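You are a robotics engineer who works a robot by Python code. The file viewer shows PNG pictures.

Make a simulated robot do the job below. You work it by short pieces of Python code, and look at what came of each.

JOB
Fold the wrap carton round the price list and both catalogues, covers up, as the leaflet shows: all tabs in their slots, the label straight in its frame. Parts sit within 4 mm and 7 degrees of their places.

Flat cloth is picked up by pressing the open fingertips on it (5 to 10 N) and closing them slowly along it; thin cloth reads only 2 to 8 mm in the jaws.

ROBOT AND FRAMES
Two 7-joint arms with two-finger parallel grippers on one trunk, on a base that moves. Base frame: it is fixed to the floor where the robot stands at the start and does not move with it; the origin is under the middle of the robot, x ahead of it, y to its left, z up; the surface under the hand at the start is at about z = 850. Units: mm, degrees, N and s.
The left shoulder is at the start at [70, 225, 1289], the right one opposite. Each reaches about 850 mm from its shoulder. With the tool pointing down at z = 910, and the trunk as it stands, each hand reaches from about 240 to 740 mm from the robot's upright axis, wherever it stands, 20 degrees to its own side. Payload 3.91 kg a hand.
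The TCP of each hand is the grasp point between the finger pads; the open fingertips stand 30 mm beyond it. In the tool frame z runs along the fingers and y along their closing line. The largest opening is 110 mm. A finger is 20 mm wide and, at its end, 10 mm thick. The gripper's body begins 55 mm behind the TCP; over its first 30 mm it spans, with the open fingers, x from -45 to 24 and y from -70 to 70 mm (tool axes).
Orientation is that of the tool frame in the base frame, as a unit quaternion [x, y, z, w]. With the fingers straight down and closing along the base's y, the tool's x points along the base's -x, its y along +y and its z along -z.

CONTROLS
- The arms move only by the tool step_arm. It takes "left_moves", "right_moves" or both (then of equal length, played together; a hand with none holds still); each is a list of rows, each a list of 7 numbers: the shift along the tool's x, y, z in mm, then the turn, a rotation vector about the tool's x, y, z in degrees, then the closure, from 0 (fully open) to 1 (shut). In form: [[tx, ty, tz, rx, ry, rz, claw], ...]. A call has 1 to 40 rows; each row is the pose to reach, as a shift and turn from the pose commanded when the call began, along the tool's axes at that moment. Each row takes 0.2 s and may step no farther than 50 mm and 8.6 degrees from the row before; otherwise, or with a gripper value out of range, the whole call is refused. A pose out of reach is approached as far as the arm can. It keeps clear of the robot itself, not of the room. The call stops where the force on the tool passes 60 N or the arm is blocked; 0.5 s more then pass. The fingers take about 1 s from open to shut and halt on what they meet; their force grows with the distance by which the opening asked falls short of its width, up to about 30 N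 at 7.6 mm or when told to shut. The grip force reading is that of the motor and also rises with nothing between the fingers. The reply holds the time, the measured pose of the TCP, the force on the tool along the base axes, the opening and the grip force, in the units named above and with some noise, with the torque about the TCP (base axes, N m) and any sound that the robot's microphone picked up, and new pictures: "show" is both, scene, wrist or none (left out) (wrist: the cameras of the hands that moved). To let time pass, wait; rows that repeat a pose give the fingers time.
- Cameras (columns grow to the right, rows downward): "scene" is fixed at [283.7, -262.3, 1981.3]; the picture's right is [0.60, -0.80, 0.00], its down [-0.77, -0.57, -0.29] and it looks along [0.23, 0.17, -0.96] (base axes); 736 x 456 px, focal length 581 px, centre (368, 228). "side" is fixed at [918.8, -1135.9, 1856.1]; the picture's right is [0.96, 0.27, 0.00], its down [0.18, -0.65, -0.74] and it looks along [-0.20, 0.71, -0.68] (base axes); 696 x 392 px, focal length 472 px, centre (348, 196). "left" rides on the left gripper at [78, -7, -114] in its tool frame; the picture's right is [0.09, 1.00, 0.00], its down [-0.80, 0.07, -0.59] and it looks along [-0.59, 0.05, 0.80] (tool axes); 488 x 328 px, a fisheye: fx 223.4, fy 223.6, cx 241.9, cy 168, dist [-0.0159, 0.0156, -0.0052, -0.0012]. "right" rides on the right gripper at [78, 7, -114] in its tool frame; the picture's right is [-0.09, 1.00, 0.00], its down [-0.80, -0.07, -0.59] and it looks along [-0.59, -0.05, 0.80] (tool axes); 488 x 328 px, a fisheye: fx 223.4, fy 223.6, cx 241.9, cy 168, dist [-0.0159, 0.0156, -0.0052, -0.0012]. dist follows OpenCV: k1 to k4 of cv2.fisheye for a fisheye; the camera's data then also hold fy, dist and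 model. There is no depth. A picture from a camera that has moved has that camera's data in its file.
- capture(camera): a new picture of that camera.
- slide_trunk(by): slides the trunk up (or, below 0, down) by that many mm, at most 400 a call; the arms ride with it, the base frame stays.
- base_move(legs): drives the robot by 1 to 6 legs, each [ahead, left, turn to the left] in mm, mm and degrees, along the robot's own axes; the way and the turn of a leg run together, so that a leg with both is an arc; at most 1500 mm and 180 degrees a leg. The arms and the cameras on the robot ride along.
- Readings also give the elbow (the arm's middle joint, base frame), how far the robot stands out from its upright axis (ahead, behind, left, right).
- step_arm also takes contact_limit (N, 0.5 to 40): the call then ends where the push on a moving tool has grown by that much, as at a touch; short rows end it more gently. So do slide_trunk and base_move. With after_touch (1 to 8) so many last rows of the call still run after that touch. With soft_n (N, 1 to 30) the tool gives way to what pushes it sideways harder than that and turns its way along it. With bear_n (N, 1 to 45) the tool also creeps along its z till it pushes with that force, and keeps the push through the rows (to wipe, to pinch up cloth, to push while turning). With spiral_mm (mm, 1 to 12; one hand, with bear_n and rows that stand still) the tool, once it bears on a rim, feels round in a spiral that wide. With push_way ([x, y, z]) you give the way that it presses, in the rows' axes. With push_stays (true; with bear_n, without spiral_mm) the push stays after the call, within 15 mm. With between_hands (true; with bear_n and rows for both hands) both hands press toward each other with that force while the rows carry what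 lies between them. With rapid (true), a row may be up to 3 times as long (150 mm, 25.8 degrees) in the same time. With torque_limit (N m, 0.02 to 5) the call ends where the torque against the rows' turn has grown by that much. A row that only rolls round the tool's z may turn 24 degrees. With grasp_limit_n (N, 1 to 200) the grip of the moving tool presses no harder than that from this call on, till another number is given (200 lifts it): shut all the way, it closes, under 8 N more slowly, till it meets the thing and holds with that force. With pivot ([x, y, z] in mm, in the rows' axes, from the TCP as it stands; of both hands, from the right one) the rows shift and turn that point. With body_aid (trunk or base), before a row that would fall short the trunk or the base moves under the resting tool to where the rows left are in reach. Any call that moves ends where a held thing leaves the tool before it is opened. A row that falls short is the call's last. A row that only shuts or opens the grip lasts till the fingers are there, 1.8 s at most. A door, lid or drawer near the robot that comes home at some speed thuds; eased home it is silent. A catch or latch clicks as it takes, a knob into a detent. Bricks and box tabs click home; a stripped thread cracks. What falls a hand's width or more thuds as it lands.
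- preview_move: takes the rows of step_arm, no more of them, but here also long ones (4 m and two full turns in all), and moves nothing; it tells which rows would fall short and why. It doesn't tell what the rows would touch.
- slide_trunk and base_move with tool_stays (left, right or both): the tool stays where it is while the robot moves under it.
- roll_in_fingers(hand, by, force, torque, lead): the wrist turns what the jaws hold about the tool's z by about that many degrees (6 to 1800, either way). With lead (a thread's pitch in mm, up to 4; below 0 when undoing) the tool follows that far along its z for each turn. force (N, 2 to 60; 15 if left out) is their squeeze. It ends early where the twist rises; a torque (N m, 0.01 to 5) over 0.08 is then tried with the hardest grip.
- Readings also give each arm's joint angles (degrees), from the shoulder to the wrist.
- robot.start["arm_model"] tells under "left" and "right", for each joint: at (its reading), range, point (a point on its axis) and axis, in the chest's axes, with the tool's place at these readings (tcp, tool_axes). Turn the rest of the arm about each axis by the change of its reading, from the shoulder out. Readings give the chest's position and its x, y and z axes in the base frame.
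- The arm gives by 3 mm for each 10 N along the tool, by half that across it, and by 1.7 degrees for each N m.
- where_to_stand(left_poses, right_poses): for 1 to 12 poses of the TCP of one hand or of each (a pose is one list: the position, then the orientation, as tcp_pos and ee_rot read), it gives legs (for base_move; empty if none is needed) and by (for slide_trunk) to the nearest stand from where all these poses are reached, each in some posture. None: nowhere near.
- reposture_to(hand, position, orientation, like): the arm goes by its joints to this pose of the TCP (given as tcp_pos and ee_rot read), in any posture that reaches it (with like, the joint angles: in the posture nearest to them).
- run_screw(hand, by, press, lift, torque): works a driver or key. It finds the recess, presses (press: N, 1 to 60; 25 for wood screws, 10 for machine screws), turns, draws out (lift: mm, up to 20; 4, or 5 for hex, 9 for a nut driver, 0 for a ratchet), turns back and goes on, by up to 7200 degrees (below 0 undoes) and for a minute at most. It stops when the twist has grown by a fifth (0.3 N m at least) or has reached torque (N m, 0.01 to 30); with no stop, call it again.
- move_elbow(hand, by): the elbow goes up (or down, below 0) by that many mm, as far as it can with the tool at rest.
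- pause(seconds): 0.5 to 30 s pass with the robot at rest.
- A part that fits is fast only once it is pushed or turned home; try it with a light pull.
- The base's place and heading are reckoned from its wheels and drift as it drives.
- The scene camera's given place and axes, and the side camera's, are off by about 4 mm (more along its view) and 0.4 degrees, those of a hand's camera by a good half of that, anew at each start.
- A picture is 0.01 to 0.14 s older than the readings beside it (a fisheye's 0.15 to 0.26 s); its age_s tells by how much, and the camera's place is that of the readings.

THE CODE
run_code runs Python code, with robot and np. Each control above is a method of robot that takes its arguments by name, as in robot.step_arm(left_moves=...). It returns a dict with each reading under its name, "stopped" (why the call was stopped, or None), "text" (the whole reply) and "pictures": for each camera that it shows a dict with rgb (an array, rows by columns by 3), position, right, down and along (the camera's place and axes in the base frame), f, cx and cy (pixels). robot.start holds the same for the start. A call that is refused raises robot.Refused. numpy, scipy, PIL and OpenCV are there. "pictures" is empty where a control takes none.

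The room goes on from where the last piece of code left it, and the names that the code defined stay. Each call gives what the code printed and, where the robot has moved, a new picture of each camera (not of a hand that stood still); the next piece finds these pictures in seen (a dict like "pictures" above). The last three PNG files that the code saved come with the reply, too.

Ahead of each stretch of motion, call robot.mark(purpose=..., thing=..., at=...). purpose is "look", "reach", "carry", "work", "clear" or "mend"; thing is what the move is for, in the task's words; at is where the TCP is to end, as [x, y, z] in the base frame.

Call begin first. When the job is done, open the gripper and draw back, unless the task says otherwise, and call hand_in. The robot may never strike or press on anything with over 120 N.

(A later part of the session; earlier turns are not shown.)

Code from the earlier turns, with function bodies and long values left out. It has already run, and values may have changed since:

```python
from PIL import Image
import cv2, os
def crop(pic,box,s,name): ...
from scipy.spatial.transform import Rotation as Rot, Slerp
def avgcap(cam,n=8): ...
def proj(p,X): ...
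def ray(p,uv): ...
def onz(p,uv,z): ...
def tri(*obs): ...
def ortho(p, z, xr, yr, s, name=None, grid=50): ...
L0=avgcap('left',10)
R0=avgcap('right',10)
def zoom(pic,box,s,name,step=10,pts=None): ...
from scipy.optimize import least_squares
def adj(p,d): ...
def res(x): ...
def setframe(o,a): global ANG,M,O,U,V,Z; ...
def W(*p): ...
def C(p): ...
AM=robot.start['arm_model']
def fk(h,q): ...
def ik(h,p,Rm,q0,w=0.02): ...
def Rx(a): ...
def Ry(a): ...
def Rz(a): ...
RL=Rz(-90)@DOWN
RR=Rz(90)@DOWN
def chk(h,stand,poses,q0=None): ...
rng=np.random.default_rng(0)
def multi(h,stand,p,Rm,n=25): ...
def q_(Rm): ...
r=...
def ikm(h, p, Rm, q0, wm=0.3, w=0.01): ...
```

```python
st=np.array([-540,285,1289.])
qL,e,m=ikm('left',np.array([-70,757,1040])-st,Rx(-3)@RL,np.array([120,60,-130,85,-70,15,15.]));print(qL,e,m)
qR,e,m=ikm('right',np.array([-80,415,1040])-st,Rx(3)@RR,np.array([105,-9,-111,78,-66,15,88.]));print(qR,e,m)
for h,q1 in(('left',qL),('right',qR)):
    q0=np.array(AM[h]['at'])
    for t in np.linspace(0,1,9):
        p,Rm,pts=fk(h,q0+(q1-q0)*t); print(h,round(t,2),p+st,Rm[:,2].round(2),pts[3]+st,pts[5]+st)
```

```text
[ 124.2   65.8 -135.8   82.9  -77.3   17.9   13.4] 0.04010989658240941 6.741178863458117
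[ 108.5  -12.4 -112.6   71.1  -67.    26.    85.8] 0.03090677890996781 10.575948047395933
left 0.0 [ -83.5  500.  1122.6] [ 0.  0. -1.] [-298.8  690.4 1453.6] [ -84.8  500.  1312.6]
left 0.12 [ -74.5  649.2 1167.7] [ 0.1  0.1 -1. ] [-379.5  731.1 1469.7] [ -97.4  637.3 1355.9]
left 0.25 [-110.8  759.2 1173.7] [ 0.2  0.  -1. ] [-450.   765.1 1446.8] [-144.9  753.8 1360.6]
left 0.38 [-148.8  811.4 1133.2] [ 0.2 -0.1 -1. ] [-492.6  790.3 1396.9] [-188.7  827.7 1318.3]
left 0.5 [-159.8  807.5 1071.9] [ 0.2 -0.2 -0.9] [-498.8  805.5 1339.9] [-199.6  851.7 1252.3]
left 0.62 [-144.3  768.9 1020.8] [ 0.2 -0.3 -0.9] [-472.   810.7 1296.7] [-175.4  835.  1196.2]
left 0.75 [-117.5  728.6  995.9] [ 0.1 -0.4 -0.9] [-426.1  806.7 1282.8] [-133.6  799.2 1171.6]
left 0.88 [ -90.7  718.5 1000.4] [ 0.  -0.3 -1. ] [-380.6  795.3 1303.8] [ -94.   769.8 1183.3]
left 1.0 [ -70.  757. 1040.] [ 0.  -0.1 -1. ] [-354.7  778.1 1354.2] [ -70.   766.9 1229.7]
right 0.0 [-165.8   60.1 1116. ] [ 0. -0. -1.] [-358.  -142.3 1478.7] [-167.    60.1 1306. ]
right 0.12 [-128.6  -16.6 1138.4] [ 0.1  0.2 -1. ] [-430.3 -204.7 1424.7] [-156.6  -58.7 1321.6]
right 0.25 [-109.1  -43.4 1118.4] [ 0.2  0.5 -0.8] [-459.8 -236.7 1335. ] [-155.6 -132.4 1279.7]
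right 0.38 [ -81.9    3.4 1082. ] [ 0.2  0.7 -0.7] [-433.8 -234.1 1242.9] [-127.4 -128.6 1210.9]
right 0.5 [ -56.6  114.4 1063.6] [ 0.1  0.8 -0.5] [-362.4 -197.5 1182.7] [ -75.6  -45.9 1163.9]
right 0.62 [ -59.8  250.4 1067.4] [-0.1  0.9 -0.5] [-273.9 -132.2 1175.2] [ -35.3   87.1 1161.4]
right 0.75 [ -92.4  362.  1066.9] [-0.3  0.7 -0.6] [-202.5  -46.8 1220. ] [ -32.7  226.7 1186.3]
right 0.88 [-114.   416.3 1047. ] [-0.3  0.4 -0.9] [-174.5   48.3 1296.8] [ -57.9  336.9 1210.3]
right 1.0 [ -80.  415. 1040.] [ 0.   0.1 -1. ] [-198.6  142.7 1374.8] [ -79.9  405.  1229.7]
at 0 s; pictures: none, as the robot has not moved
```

```python
last=robot.start
def upd(r):
    global last
    last={**last,**r}; return r
def pose(h,r=None):
    r=r or last
    return C(r[h+'_tcp_pos']), M.T@Rot.from_quat(r[h+'_ee_rot']).as_matrix()
def show(r=None):
    r=r or last
    print('t',r['time_s'],'stopped',r.get('stopped'))
    for h in('left','right'):
        if h+'_tcp_pos' not in r: continue
        p,Rm=pose(h,r)
        with np.printoptions(precision=2):
            print(h,'p',p.round(1),'z',Rm[:,2].round(3).tolist(),'y',Rm[:,1].round(3).tolist(),'F',(np.array(r[h+'_force'])@M).round(1),'T',np.array(r[h+'_wrist_torque'])@M,'gap',r[h+'_finger_gap'],r[h+'_grasp_force'],'q',np.round(r[h+'_joint angles']))
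    for l in r['text'].split('\n'):
        if not l.startswith(('left_','right_','time_s','trunk travel','stands out','chest axes','robot x')): print('  |',l)
def drive(u,v,hd=0,**k):
    x,y,h=last['robot x, y, heading']; t=W(u,v,0); d=(Rz(-h)@(t-np.array([x,y,0])))[:2]; th=np.radians(ANG+hd-h)
    A=np.eye(2) if abs(th)<1e-4 else np.array([[np.sin(th),-(1-np.cos(th))],[1-np.cos(th),np.sin(th)]])/th
    a=np.linalg.solve(A,d); return upd(robot.base_move(legs=[[float(a[0]),float(a[1]),float(np.degrees(th))]],**k))
def mark(purpose,thing,p): robot.mark(purpose=purpose,thing=thing,at=[float(x) for x in W(p)])
mark('reach','price list',(-70,757,965))
r=drive(-540,285); show(); print(r['robot x, y, heading'],C(r['chest position']))
```

```text
t 2.2 stopped None
left p [ -77.8  498.8 1118.6] z [0.0, 0.002, -1.0] y [-0.003, 1.0, 0.002] F [ 0.3 -0.2  0.1] T [ 0.01 -0.04 -0.01] gap 110.0 0.0 q [-44. 140.  48. 110. -70.  29. 152.]
right p [-158.2   58.3 1112. ] z [0.0, 0.0, -1.0] y [-0.002, 1.0, 0.0] F [-0.1 -0.1 -0.6] T [ 0.02 -0.02 -0.03] gap 110.0 0.0 q [-28. 135.  36. 130. -62.  28. 162.]
  | chest position: [99.1, -162.4, 1288.2]
[91.6, -164.0, 20.8] [-536.7  283.8 1288.2]
at 2 s; pictures: scene, right, left, side
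```

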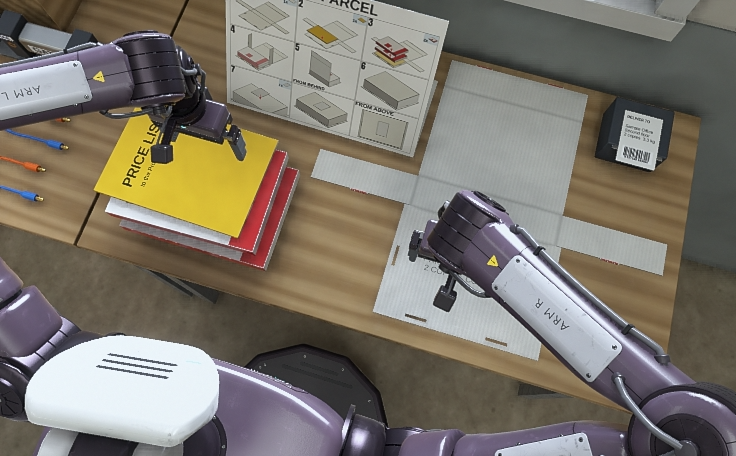

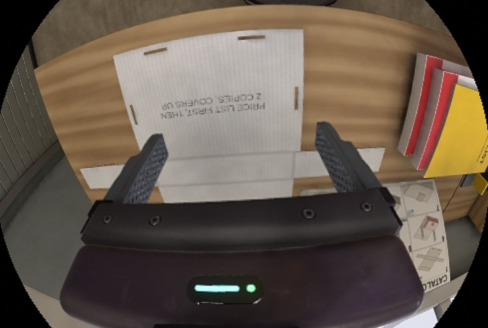

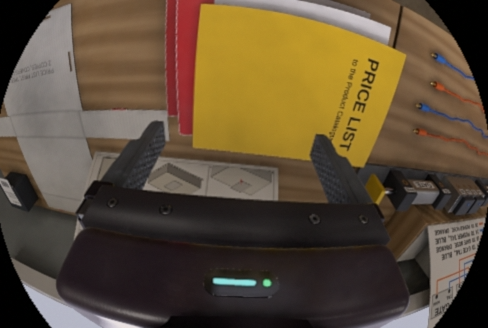

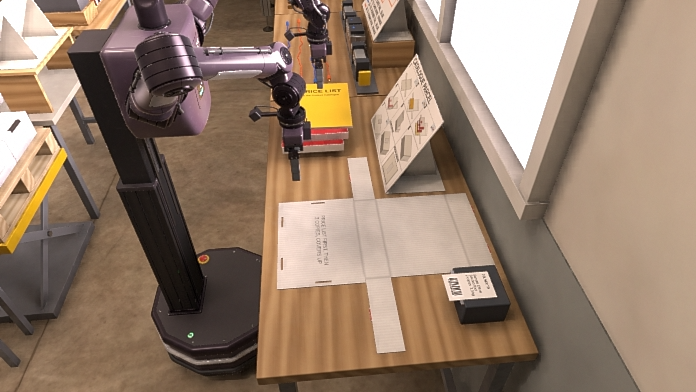

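```python
def hcap(h,n=5):
    p=avgcap(h,n); p['hand']=h; return p
L0['hand']='left';R0['hand']='right'
L1=hcap('left');R1=hcap('right')
def rect(cu,cv,yaw,du,dv,z):
    Rm=Rz(yaw); return [np.array([cu,cv,z])+Rm@np.array([a*du/2,b*dv/2,0]) for a,b in((-1,-1),(1,-1),(1,1),(-1,1))]
def loop(P): return [(np.array(P[i],float),np.array(P[(i+1)%len(P)],float)) for i in range(len(P))]
def carton_segs(z):
    P=[(-232,-163.5),(0,-163.5),(0,-366.3),(67,-366.3),(67,-152.7),(356,-152.7),(356,152.7),(67,152.7),(67,366.3),(0,366.3),(0,163.5),(-232,163.5)]
    s=loop([(a,b,z) for a,b in P])
    for c in((-111,151,42,6),(-111,-151,42,6),(-220,80,6,42),(-220,-80,6,42)): s+=loop(rect(c[0],c[1],0,c[2],c[3],z))
    return s
def overlay(p,segs,name,s=3,box=None):
    h,w=p['rgb'].shape[:2]; x0,y0,x1,y1=box or (0,0,w,h)
    Ug,Vg=np.meshgrid((x0+np.arange(int((x1-x0)*s))/s).astype(np.float32),(y0+np.arange(int((y1-y0)*s))/s).astype(np.float32))
    im=cv2.remap(p['rgb'],Ug,Vg,cv2.INTER_CUBIC)
    for a,b in segs:
        n=max(2,int(np.linalg.norm(b-a)/3))
        for q in proj(p,W(a+(b-a)*np.linspace(0,1,n)[:,None])):
            cv2.circle(im,(int(round((q[0]-x0)*s)),int(round((q[1]-y0)*s))),1,(0,255,0),-1)
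    Image.fromarray(im).save(name)
segs=carton_segs(856)+loop(rect(-74.4,583.8,-2,210,297,943))+loop(rect(-98.4,556.2,1.15,210,297,934))+loop(rect(-114,531.3,0,210,297,906))
overlay(L1,segs,'a.png');overlay(R1,segs,'b.png')
```

```text
at 2 s; pictures: a.png, b.png
```

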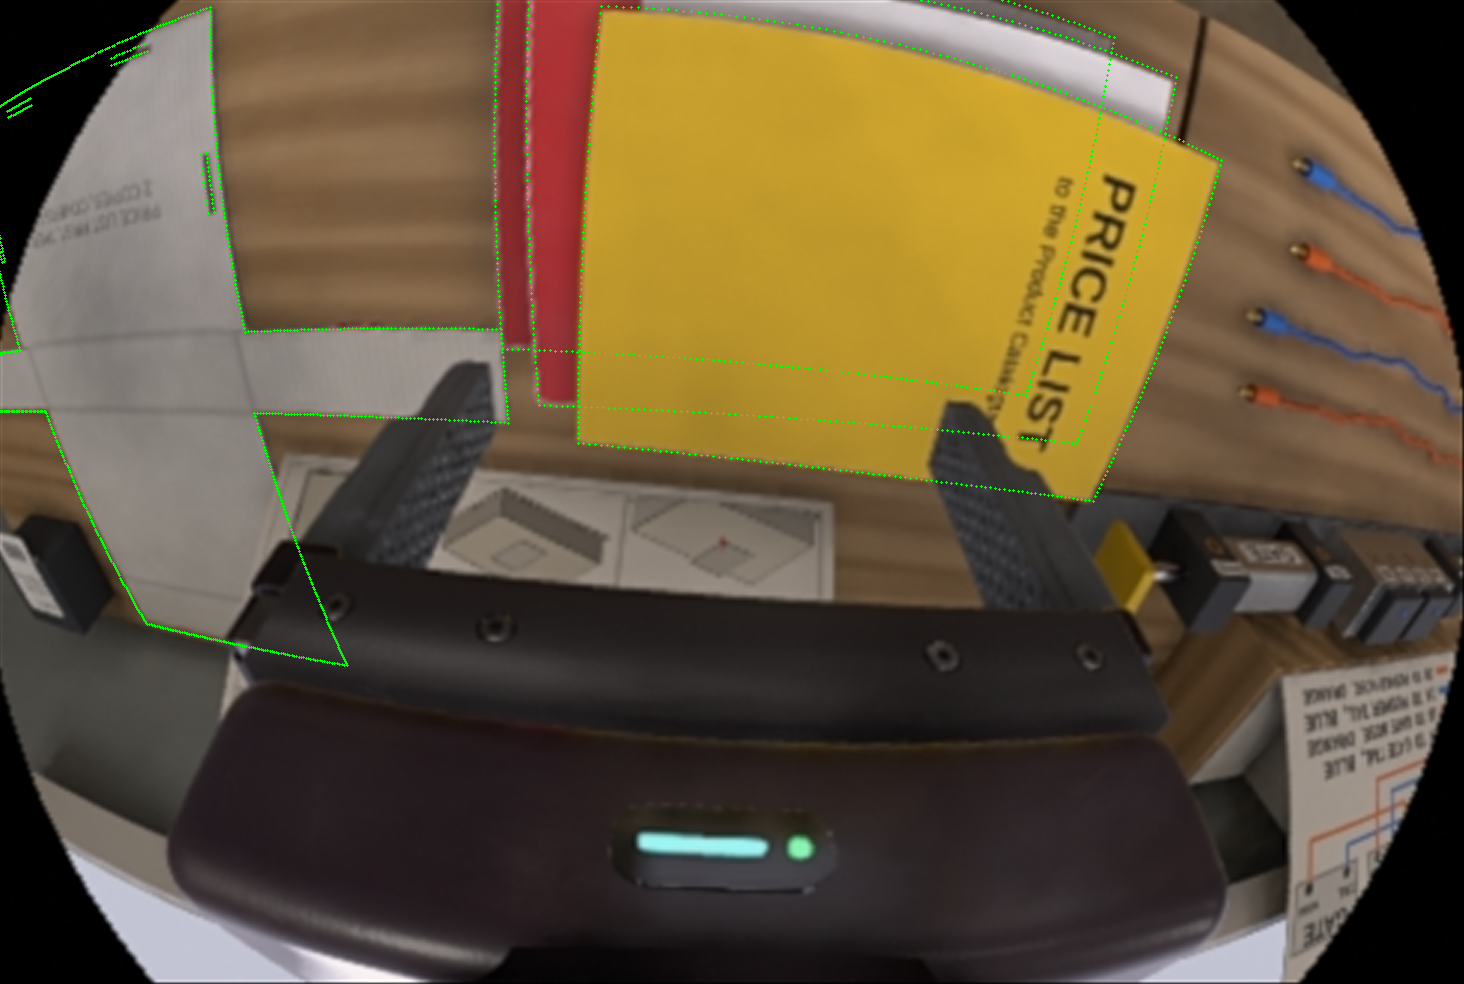

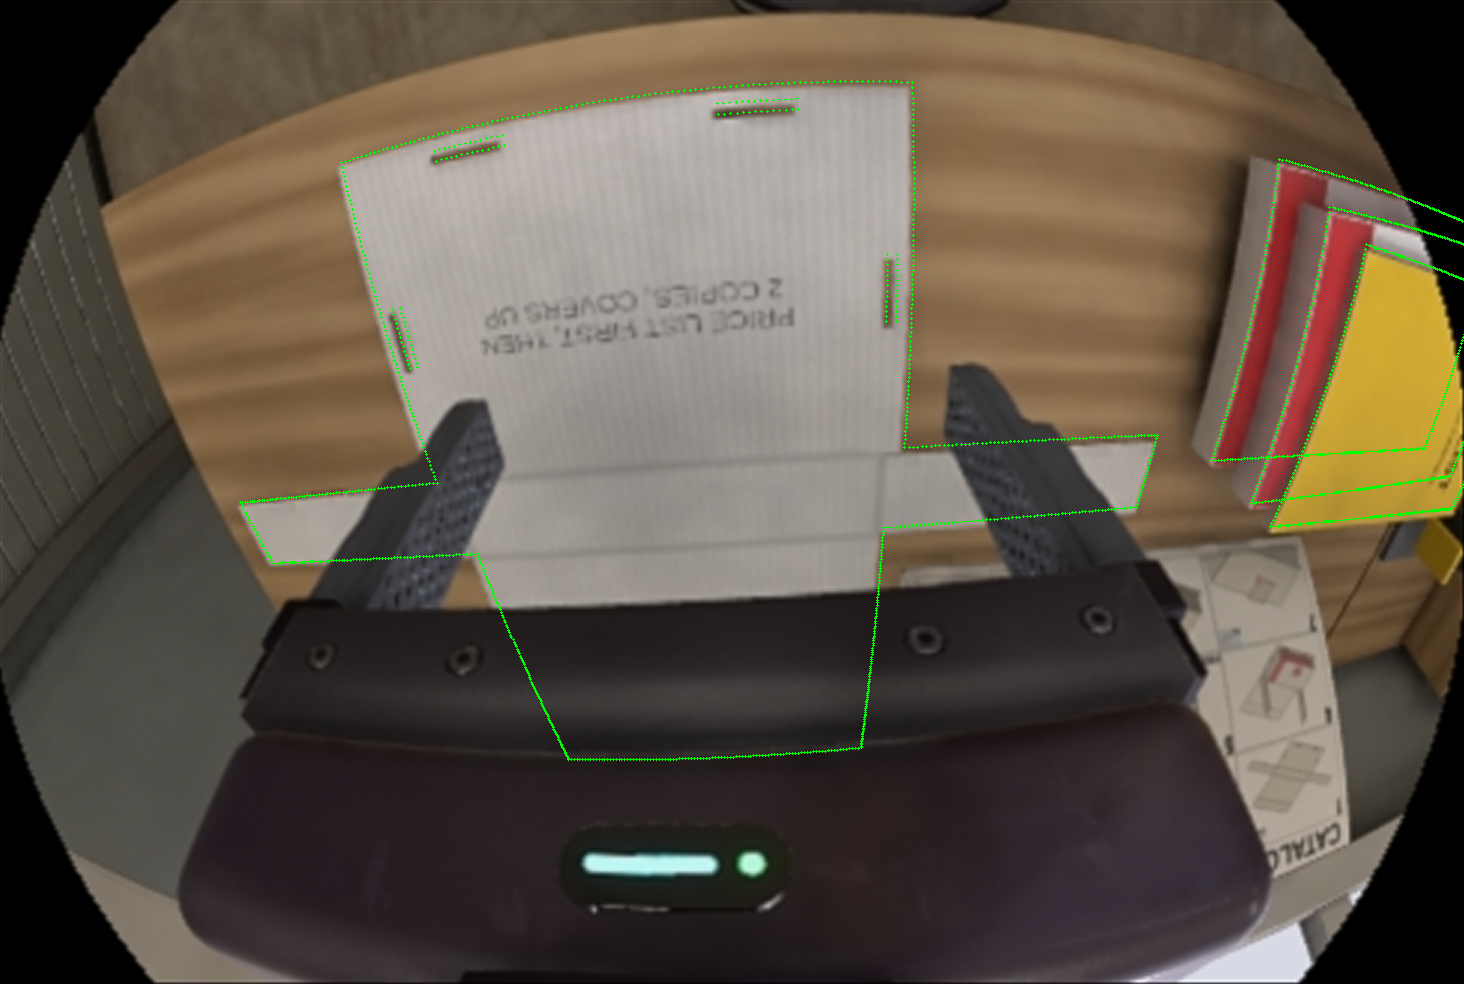

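```python
def chest():
    return C(last['chest position']), M.T@np.array(last['chest axes']).T
def FK(h,q):
    c,Rc=chest(); p,Rm,pts=fk(h,q); return c+Rc@p,Rc@Rm,c+pts@Rc.T
def IK(h,p,Rm,q0=None):
    c,Rc=chest(); return ikm(h,Rc.T@(np.array(p)-c),Rc.T@Rm,np.array(last[h+'_joint angles'] if q0 is None else q0,float))
print(chest(),FK('left',last['left_joint angles'])[0])
for p,t in[((-70,757,1050),-3),((-70,730,1070),-3),((-70,757,1070),0),((-70,757,1075),8)]:
    q1,e,m=IK('left',p,Rx(t)@RL,qL); q0=np.array(last['left_joint angles']); lo=[]
    for s in np.linspace(0,1,21):
        a,Rm,_=FK('left',q0+(q1-q0)*s); lo.append(min((a+Rm@np.array([x,y,30]))[2] for x in(-10,10) for y in(-65,65)))
    print(p,q1,round(e,1),round(m),round(min(lo)))
```

```text
(array([-536.7,  283.8, 1288.2]), array([[ 1., -0.,  0.],
       [ 0.,  1., -0.],
       [-0.,  0.,  1.]])) [ -81.4  499.9 1120.4]
(-70, 757, 1050) [ 126.8   65.9 -136.8   83.4  -78.5   18.5   13.2] 0.0 5 958
(-70, 730, 1070) [ 130.9   64.3 -138.    87.9  -79.6   19.7   18. ] 0.1 4 972
(-70, 757, 1070) [ 130.9   64.5 -138.7   85.   -80.7   17.3   14.6] 0.1 3 967
(-70, 757, 1075) [ 132.1   62.1 -139.9   88.8  -81.9   11.    19.3] 0.1 2 965
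at 2 s; pictures: none, as the robot has not moved
```

```python
def repost(h,p,Rm,like):
    q,e,m=IK(h,p,Rm,like)
    r=upd(robot.reposture_to(hand=h,position=[float(x) for x in W(p)],orientation=[float(x) for x in q_(Rm)],like=[float(x) for x in q])); return r
mark('reach','price list',(-70,745,1060))
r=repost('left',(-70,745,1060),Rz(-2)@Rx(-3)@RL,qL); show()
if not r['stopped']:
    mark('reach','price list',(-80,415,1030))
    r=repost('right',(-80,412,1030),Rz(-2)@Rx(3)@RR,qR); show()
```

```text
t 9.0 stopped None
left p [ -71.3  745.6 1058.2] z [0.001, -0.055, -0.998] y [0.999, -0.036, 0.003] F [-0.   0.9  0.6] T [ 0.02  0.   -0.02] gap 110.0 0.2 q [ 126.   68. -131.   86.  -82.   16.   12.]
right p [-159.4   61.2 1112.7] z [0.0, 0.0, -1.0] y [-0.002, 1.0, 0.0] F [-0.1  0.7  0.2] T [ 0.01 -0.    0.01] gap 110.0 0.1 q [-28. 136.  36. 130. -62.  28. 162.]
  | chest position: [99.1, -161.9, 1288.3]
Traceback (most recent call last):
  File "code16", line 9, in <module>
    r=repost('right',(-80,412,1030),Rz(-2)@Rx(3)@RR,qR); show()
  File "code16", line 4, in repost
    r=upd(robot.reposture_to(hand=h,position=[float(x) for x in W(p)],orientation=[float(x) for x in q_(Rm)],like=[float(x) for x in q])); return r
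          ~~~~~~~~~~~~~~~~~~^^^^^^^^^^^^^^^^^^^^^^^^^^^^^^^^^^^^^^^^^^^^^^^^^^^^^^^^^^^^^^^^^^^^^^^^^^^^^^^^^^^^^^^^^^^^^^^^^^^^^^^^^^^^
Refused: it found no way there; nothing moved
at 9 s; pictures: scene, left, side
```

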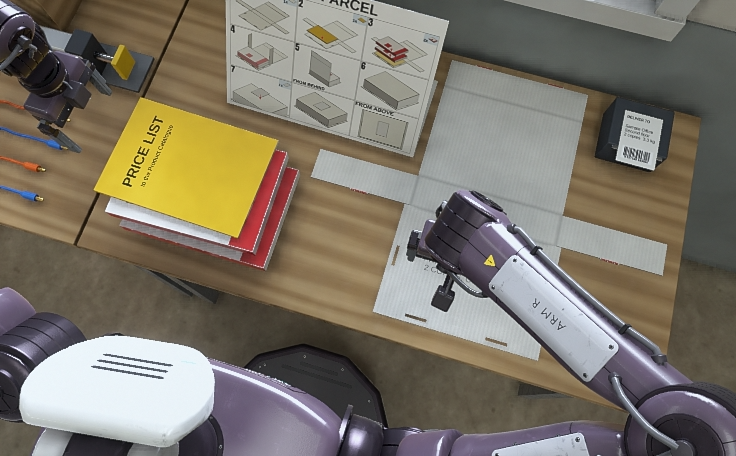

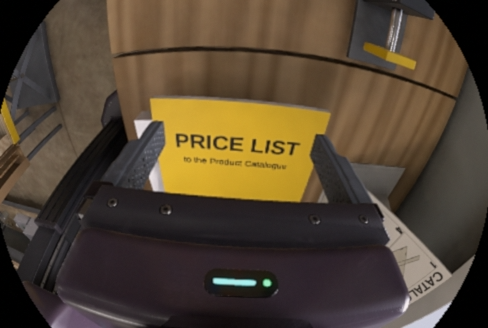

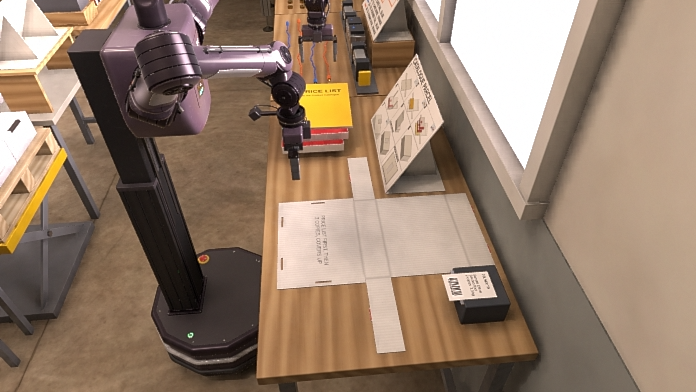

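```python
r=robot.where_to_stand(left_poses=[list(W(-110,160,886))+q_(Rx(-3)@RL),list(W(-110,160,980))+q_(Rx(-3)@RL)],right_poses=[list(W(-80,428,965))+q_(Rx(3)@RR),list(W(-80,428,1030))+q_(Rx(3)@RR)])
print(r['text'])
q0=np.array(last['right_joint angles']); p0=pose('right')[0]
for p in[(-80,412,1030),(-90,330,1030),(-100,250,1030),(-100,150,1030),(-110,50,1040)]:
    q1,e,m=IK('right',p,Rx(3)@RR,qR); lo=[];dv=[]
    for s in np.linspace(0,1,21):
        a,Rm,_=FK('right',q0+(q1-q0)*s); lo.append(a[2]); dv.append(np.linalg.norm(a-(p0+(np.array(p)-p0)*s)))
    print(p,q1,round(e,1),round(m),round(min(lo)),round(max(dv)))
```

```text
legs: []
by: -100.0
(-80, 412, 1030) [ 107.6  -11.6 -112.5   72.5  -66.7   24.4   86.4] 0.0 11 1028 204
(-90, 330, 1030) [ 113.     3.1 -116.7   91.8  -60.6   22.2   89.8] 0.0 23 1030 165
(-100, 250, 1030) [ 115.3   17.3 -119.2  104.5  -60.5   18.5   86.4] 0.0 24 1030 141
(-100, 150, 1030) [ 118.8   33.9 -124.7  112.1  -61.9   16.2   75.4] 0.0 22 1027 126
(-110, 50, 1040) [ 124.3   51.5 -129.8  115.9  -67.8   15.    60.3] 0.0 16 1033 122
at 9 s; pictures: scene, side
```

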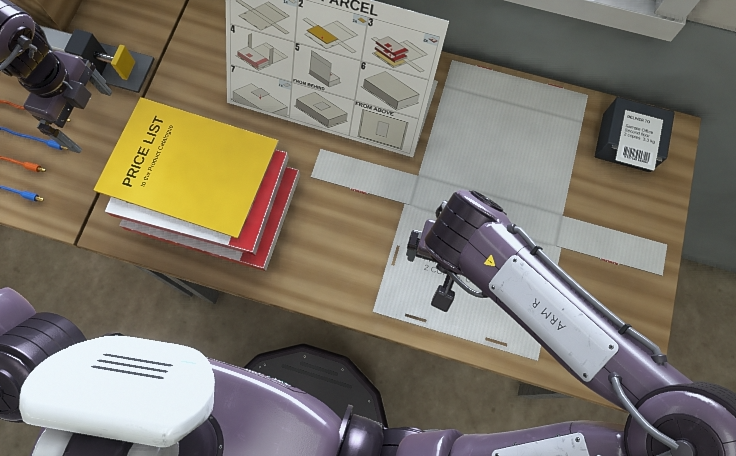

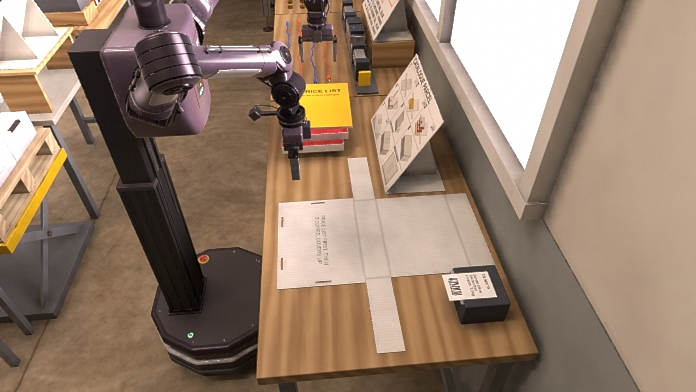

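```python
mark('reach','price list',(-90,330,1030))
r=repost('right',(-90,330,1030),Rz(-2)@Rx(3)@RR,qR); show()
cmd={}
def sync(h): cmd[h]=pose(h)
claw={'left':0.,'right':0.}
cmd['left']=(np.array([-70,745,1060.]),Rz(-2)@Rx(-3)@RL); cmd['right']=(np.array([-90,330,1030.]),Rz(-2)@Rx(3)@RR)
def torows(h,path):
    p0,R0_=cmd[h]
    return [[float(x) for x in np.r_[R0_.T@(np.array(p)-p0),np.degrees(Rot.from_matrix(R0_.T@Rm).as_rotvec()),c]] for p,Rm,c in path]
def prev(**paths):
    r=robot.preview_move(**{h+'_moves':torows(h,[(w[0],w[1],claw[h]) for w in pa]) for h,pa in paths.items()}); print(r['text'])
A=Rx(-3)@RL;B=Rx(3)@RR
prev(left=[((-70,750,1000),A),((-70,745,965),A),((-70,745,1000),A),((-100,450,990),A),((-110,160,960),A),((-110,160,886),A)],
     right=[((-80,420,1000),B),((-80,428,965),B),((-80,428,1000),B),((-100,130,990),B),((-110,-160,960),B),((-110,-160,886),B)])
```

```text
Traceback (most recent call last):
  File "code18", line 3, in <module>
    r=repost('right',(-90,330,1030),Rz(-2)@Rx(3)@RR,qR); show()
  File "code16", line 4, in repost
    r=upd(robot.reposture_to(hand=h,position=[float(x) for x in W(p)],orientation=[float(x) for x in q_(Rm)],like=[float(x) for x in q])); return r
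          ~~~~~~~~~~~~~~~~~~^^^^^^^^^^^^^^^^^^^^^^^^^^^^^^^^^^^^^^^^^^^^^^^^^^^^^^^^^^^^^^^^^^^^^^^^^^^^^^^^^^^^^^^^^^^^^^^^^^^^^^^^^^^^
Refused: it found no way there; nothing moved
at 9 s; pictures: scene, side
```

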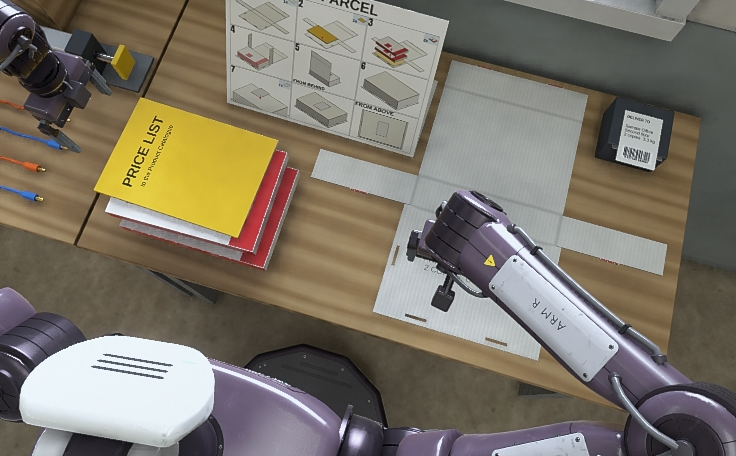

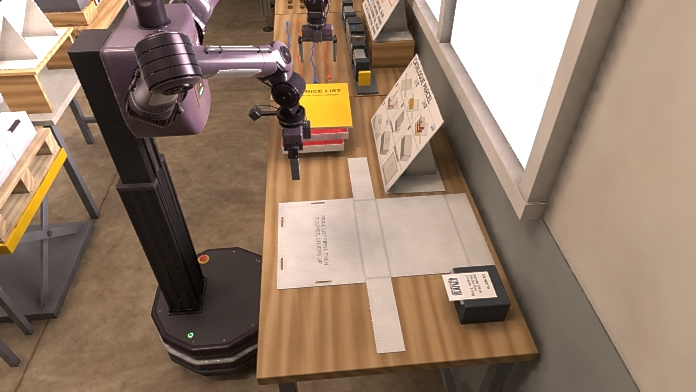

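```python
cmd={}
def sync(h): cmd[h]=pose(h)
claw={'left':0.,'right':0.}
cmd['left']=(np.array([-70,745,1060.]),Rz(-2)@Rx(-3)@RL); sync('right')
def torows(h,path):
    p0,R0_=cmd[h]
    return [[float(x) for x in np.r_[R0_.T@(np.array(p)-p0),np.degrees(Rot.from_matrix(R0_.T@Rm).as_rotvec()),c]] for p,Rm,c in path]
def prev(**paths):
    r=robot.preview_move(**{h+'_moves':torows(h,[(w[0],w[1],claw[h]) for w in pa]) for h,pa in paths.items()}); print(r['text'])
A=Rx(-3)@RL;B=Rx(3)@RR
prev(left=[((-70,750,1000),A),((-70,745,965),A),((-70,745,1000),A),((-100,450,990),A),((-110,300,980),A),((-110,230,970),A),((-110,160,960),A),((-110,160,886),A)])
for p in[(-80,428,965),(-80,428,1030),(-90,330,1030)]: print(p,robot.where_to_stand(right_poses=[list(W(p))+q_(B)])['text'])
for p in[(-110,160,886),(-110,160,980)]: print(p,robot.where_to_stand(left_poses=[list(W(p))+q_(A)])['text'])
```

```text
every row is in reach
(-80, 428, 965) legs: [[75.0, 0.0, 0.0]]
by: 0.0
(-80, 428, 1030) legs: []
by: 0.0
(-90, 330, 1030) legs: []
by: 0.0
(-110, 160, 886) legs: []
by: -100.0
(-110, 160, 980) legs: []
by: 0.0
at 9 s; pictures: scene, side
```

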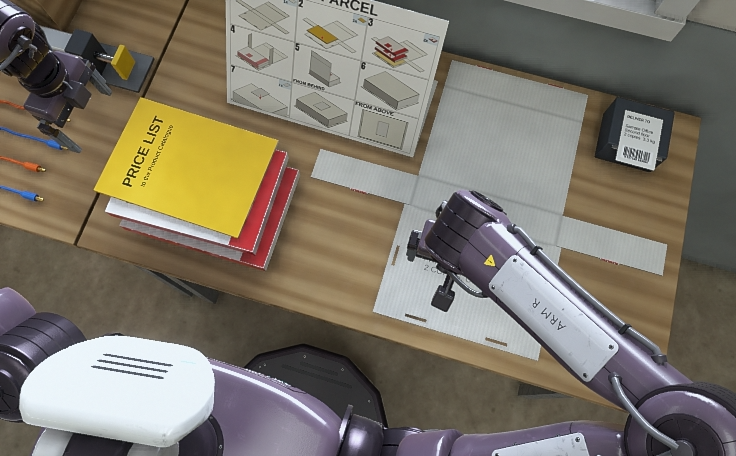

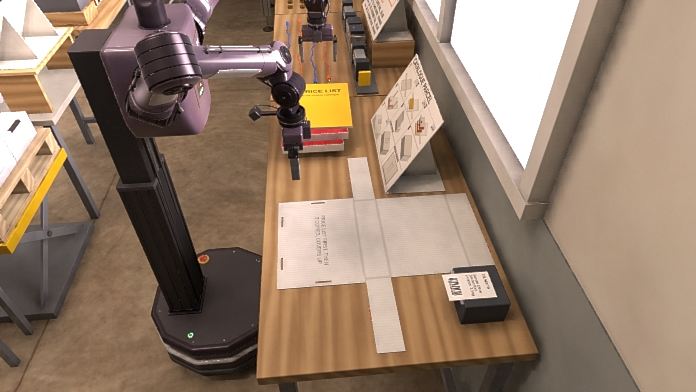

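```python
for p in[(-110,260,1030),(-120,200,1030),(-130,130,1040),(-140,70,1060),(-110,0,1060),(-90,-80,1060),(-70,-170,1060)]:
    try:
        mark('reach','price list',p)
        r=repost('right',p,B,qR); cmd['right']=(np.array(p,float),B); show(); break
    except robot.Refused as e: print(p,e)
prev(right=[((-80,410,1030),B),((-80,428,965),B),((-80,428,1000),B),((-100,130,990),B),((-110,-160,960),B),((-110,-160,886),B)])
```

```text
(-110, 260, 1030) it found no way there; nothing moved
(-120, 200, 1030) it found no way there; nothing moved
t 15.2 stopped None
left p [ -70.9  745.5 1058.7] z [0.002, -0.057, -0.998] y [0.999, -0.036, 0.004] F [0.3 0.1 0.4] T [ 0.02 -0.04  0.01] gap 110.0 0.1 q [ 128.   67. -134.   86.  -81.   17.   13.]
right p [-130.1  130.1 1039.7] z [-0.005, 0.053, -0.999] y [-1.0, 0.003, 0.005] F [ 0.5 -0.5  0.6] T [-0.02  0.01 -0.01] gap 110.0 0.1 q [ 123.   40. -126.  121.  -64.   15.   77.]
  | chest position: [99.5, -161.4, 1288.2]
every row is in reach
at 15 s; pictures: scene, right, side
```

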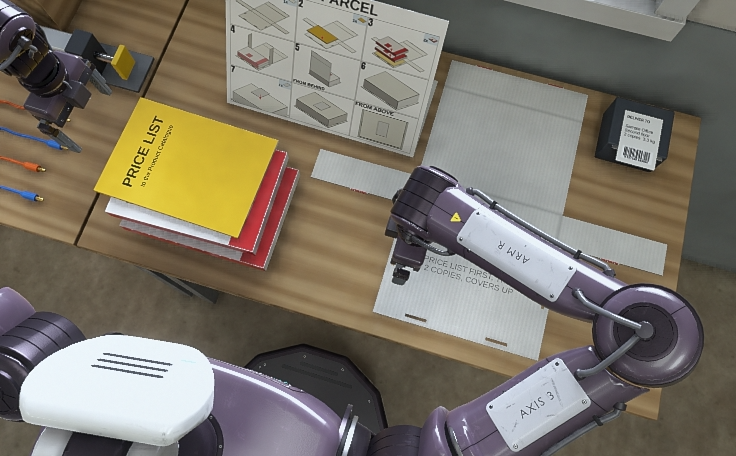

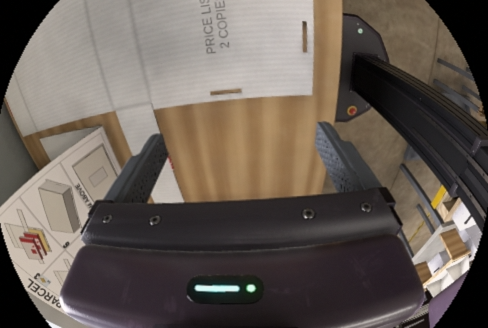

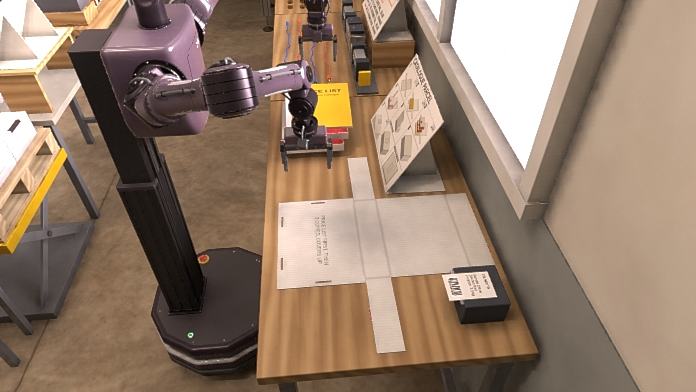

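```python
L2=hcap('left');R2=hcap('right')
from scipy.interpolate import PchipInterpolator
def sample(ways,mm=40,deg=7,nmin=1):
    """ways: {hand:[(p,R[,claw]),...]} equal length -> rows along a smooth path"""
    K={}
    for h,w in ways.items():
        c=claw[h]; k=[(cmd[h][0],cmd[h][1],c)]
        for x in w:
            c=x[2] if len(x)>2 else c
            k.append((np.array(x[0],float),x[1],c))
        K[h]=k
    n=len(next(iter(K.values()))); T=[0]
    for i in range(1,n):
        T.append(T[-1]+max(1e-3,*[max(np.linalg.norm(k[i][0]-k[i-1][0])/mm,np.degrees(Rot.from_matrix(k[i][1].T@k[i-1][1]).magnitude())/deg) for k in K.values()]))
    T=np.array(T); N=max(nmin,int(np.ceil(T[-1])))
    while True:
        ts=np.linspace(0,T[-1],N+1); out={}; ok=True
        for h,k in K.items():
            P=PchipInterpolator(T,np.array([x[0] for x in k]))(ts); Rs=Slerp(T,Rot.from_matrix([x[1] for x in k]))(ts).as_matrix(); cs=np.interp(ts,T,[x[2] for x in k])
            if np.linalg.norm(np.diff(P,axis=0),axis=1).max()>49: ok=False
            out[h]=list(zip(P[1:],Rs[1:],cs[1:]))
        if ok: return out
        N+=1
def play(paths,**k):
    n=len(next(iter(paths.values())))
    for i in range(0,n,40):
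        r=upd(robot.step_arm(**{h+'_moves':torows(h,p[i:i+40]) for h,p in paths.items()},**k))
        for h,p in paths.items():
            e=p[i:i+40][-1]; claw[h]=float(e[2])
            if r['stopped'] or 'bear_n' in k or 'soft_n' in k: sync(h)
            else: cmd[h]=(np.array(e[0],float),e[1])
        if r['stopped']: break
    return r
def go(left=None,right=None,mm=40,deg=7,nmin=1,**k):
    return play(sample({h:w for h,w in(('left',left),('right',right)) if w is not None},mm,deg,nmin),**k)
def grip(h,b,gap,ztip,tilt=3):
    s=1 if h=='left' else -1; cu,cv,yaw=b
    Rm=Rz(yaw)@(Rx(-tilt)@RL if s>0 else Rx(tilt)@RR)
    tip=np.array([cu,cv,ztip])+Rz(yaw)@np.array([0,s*(148.5+gap),0])
    return tip-Rm@np.array([-10,0,30.]),Rm
PL=(-74.4,583.8,-2.0)
mark('reach','price list',grip('right',PL,6,965)[0])
r=go(left=[((-70,748,1030),Rz(-2)@A),grip('left',PL,6,965)],right=[((-90,370,1025),Rz(-1)@B),grip('right',PL,6,965)]); show()
L3=hcap('left');R3=hcap('right')
overlay(L3,segs,'a.png');overlay(R3,segs,'b.png');overlay(R2,segs,'c.png')
print(cmd)
```

```text
t 18.0 stopped None
left p [-68.1 751.4 992.6] z [0.002, -0.057, -0.998] y [0.999, -0.036, 0.004] F [-0.6 -0.2  0.6] T [ 0.02 -0.02 -0.03] gap 110.0 0.0 q [ 117.   68. -132.   85.  -72.   14.   13.]
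right p [-80.3 418.1 994.1] z [0.002, 0.052, -0.999] y [-0.999, 0.033, 0.0] F [-0.5 -0.8 -0.3] T [-0.01  0.01  0.  ] gap 110.0 0.1 q [ 106.  -14. -117.   72.  -61.   24.   91.]
  | left joints allow a turn about the tool's z of: [180.0, -160.0]
  | right joints allow a turn about the tool's z of: [90.0, -70.0]
  | chest position: [97.8, -158.4, 1289.2]
{'left': (array([-68.6, 749.8, 994.4]), array([[ 0. ,  1. , -0. ],
       [ 1. , -0. , -0.1],
       [-0.1, -0. , -1. ]])), 'right': (array([-80.2, 417.8, 994.4]), array([[-0. , -1. ,  0. ],
       [-1. ,  0. ,  0.1],
       [-0.1,  0. , -1. ]]))}
at 18 s; pictures: scene, right, left, side, a.png, b.png, c.png
```

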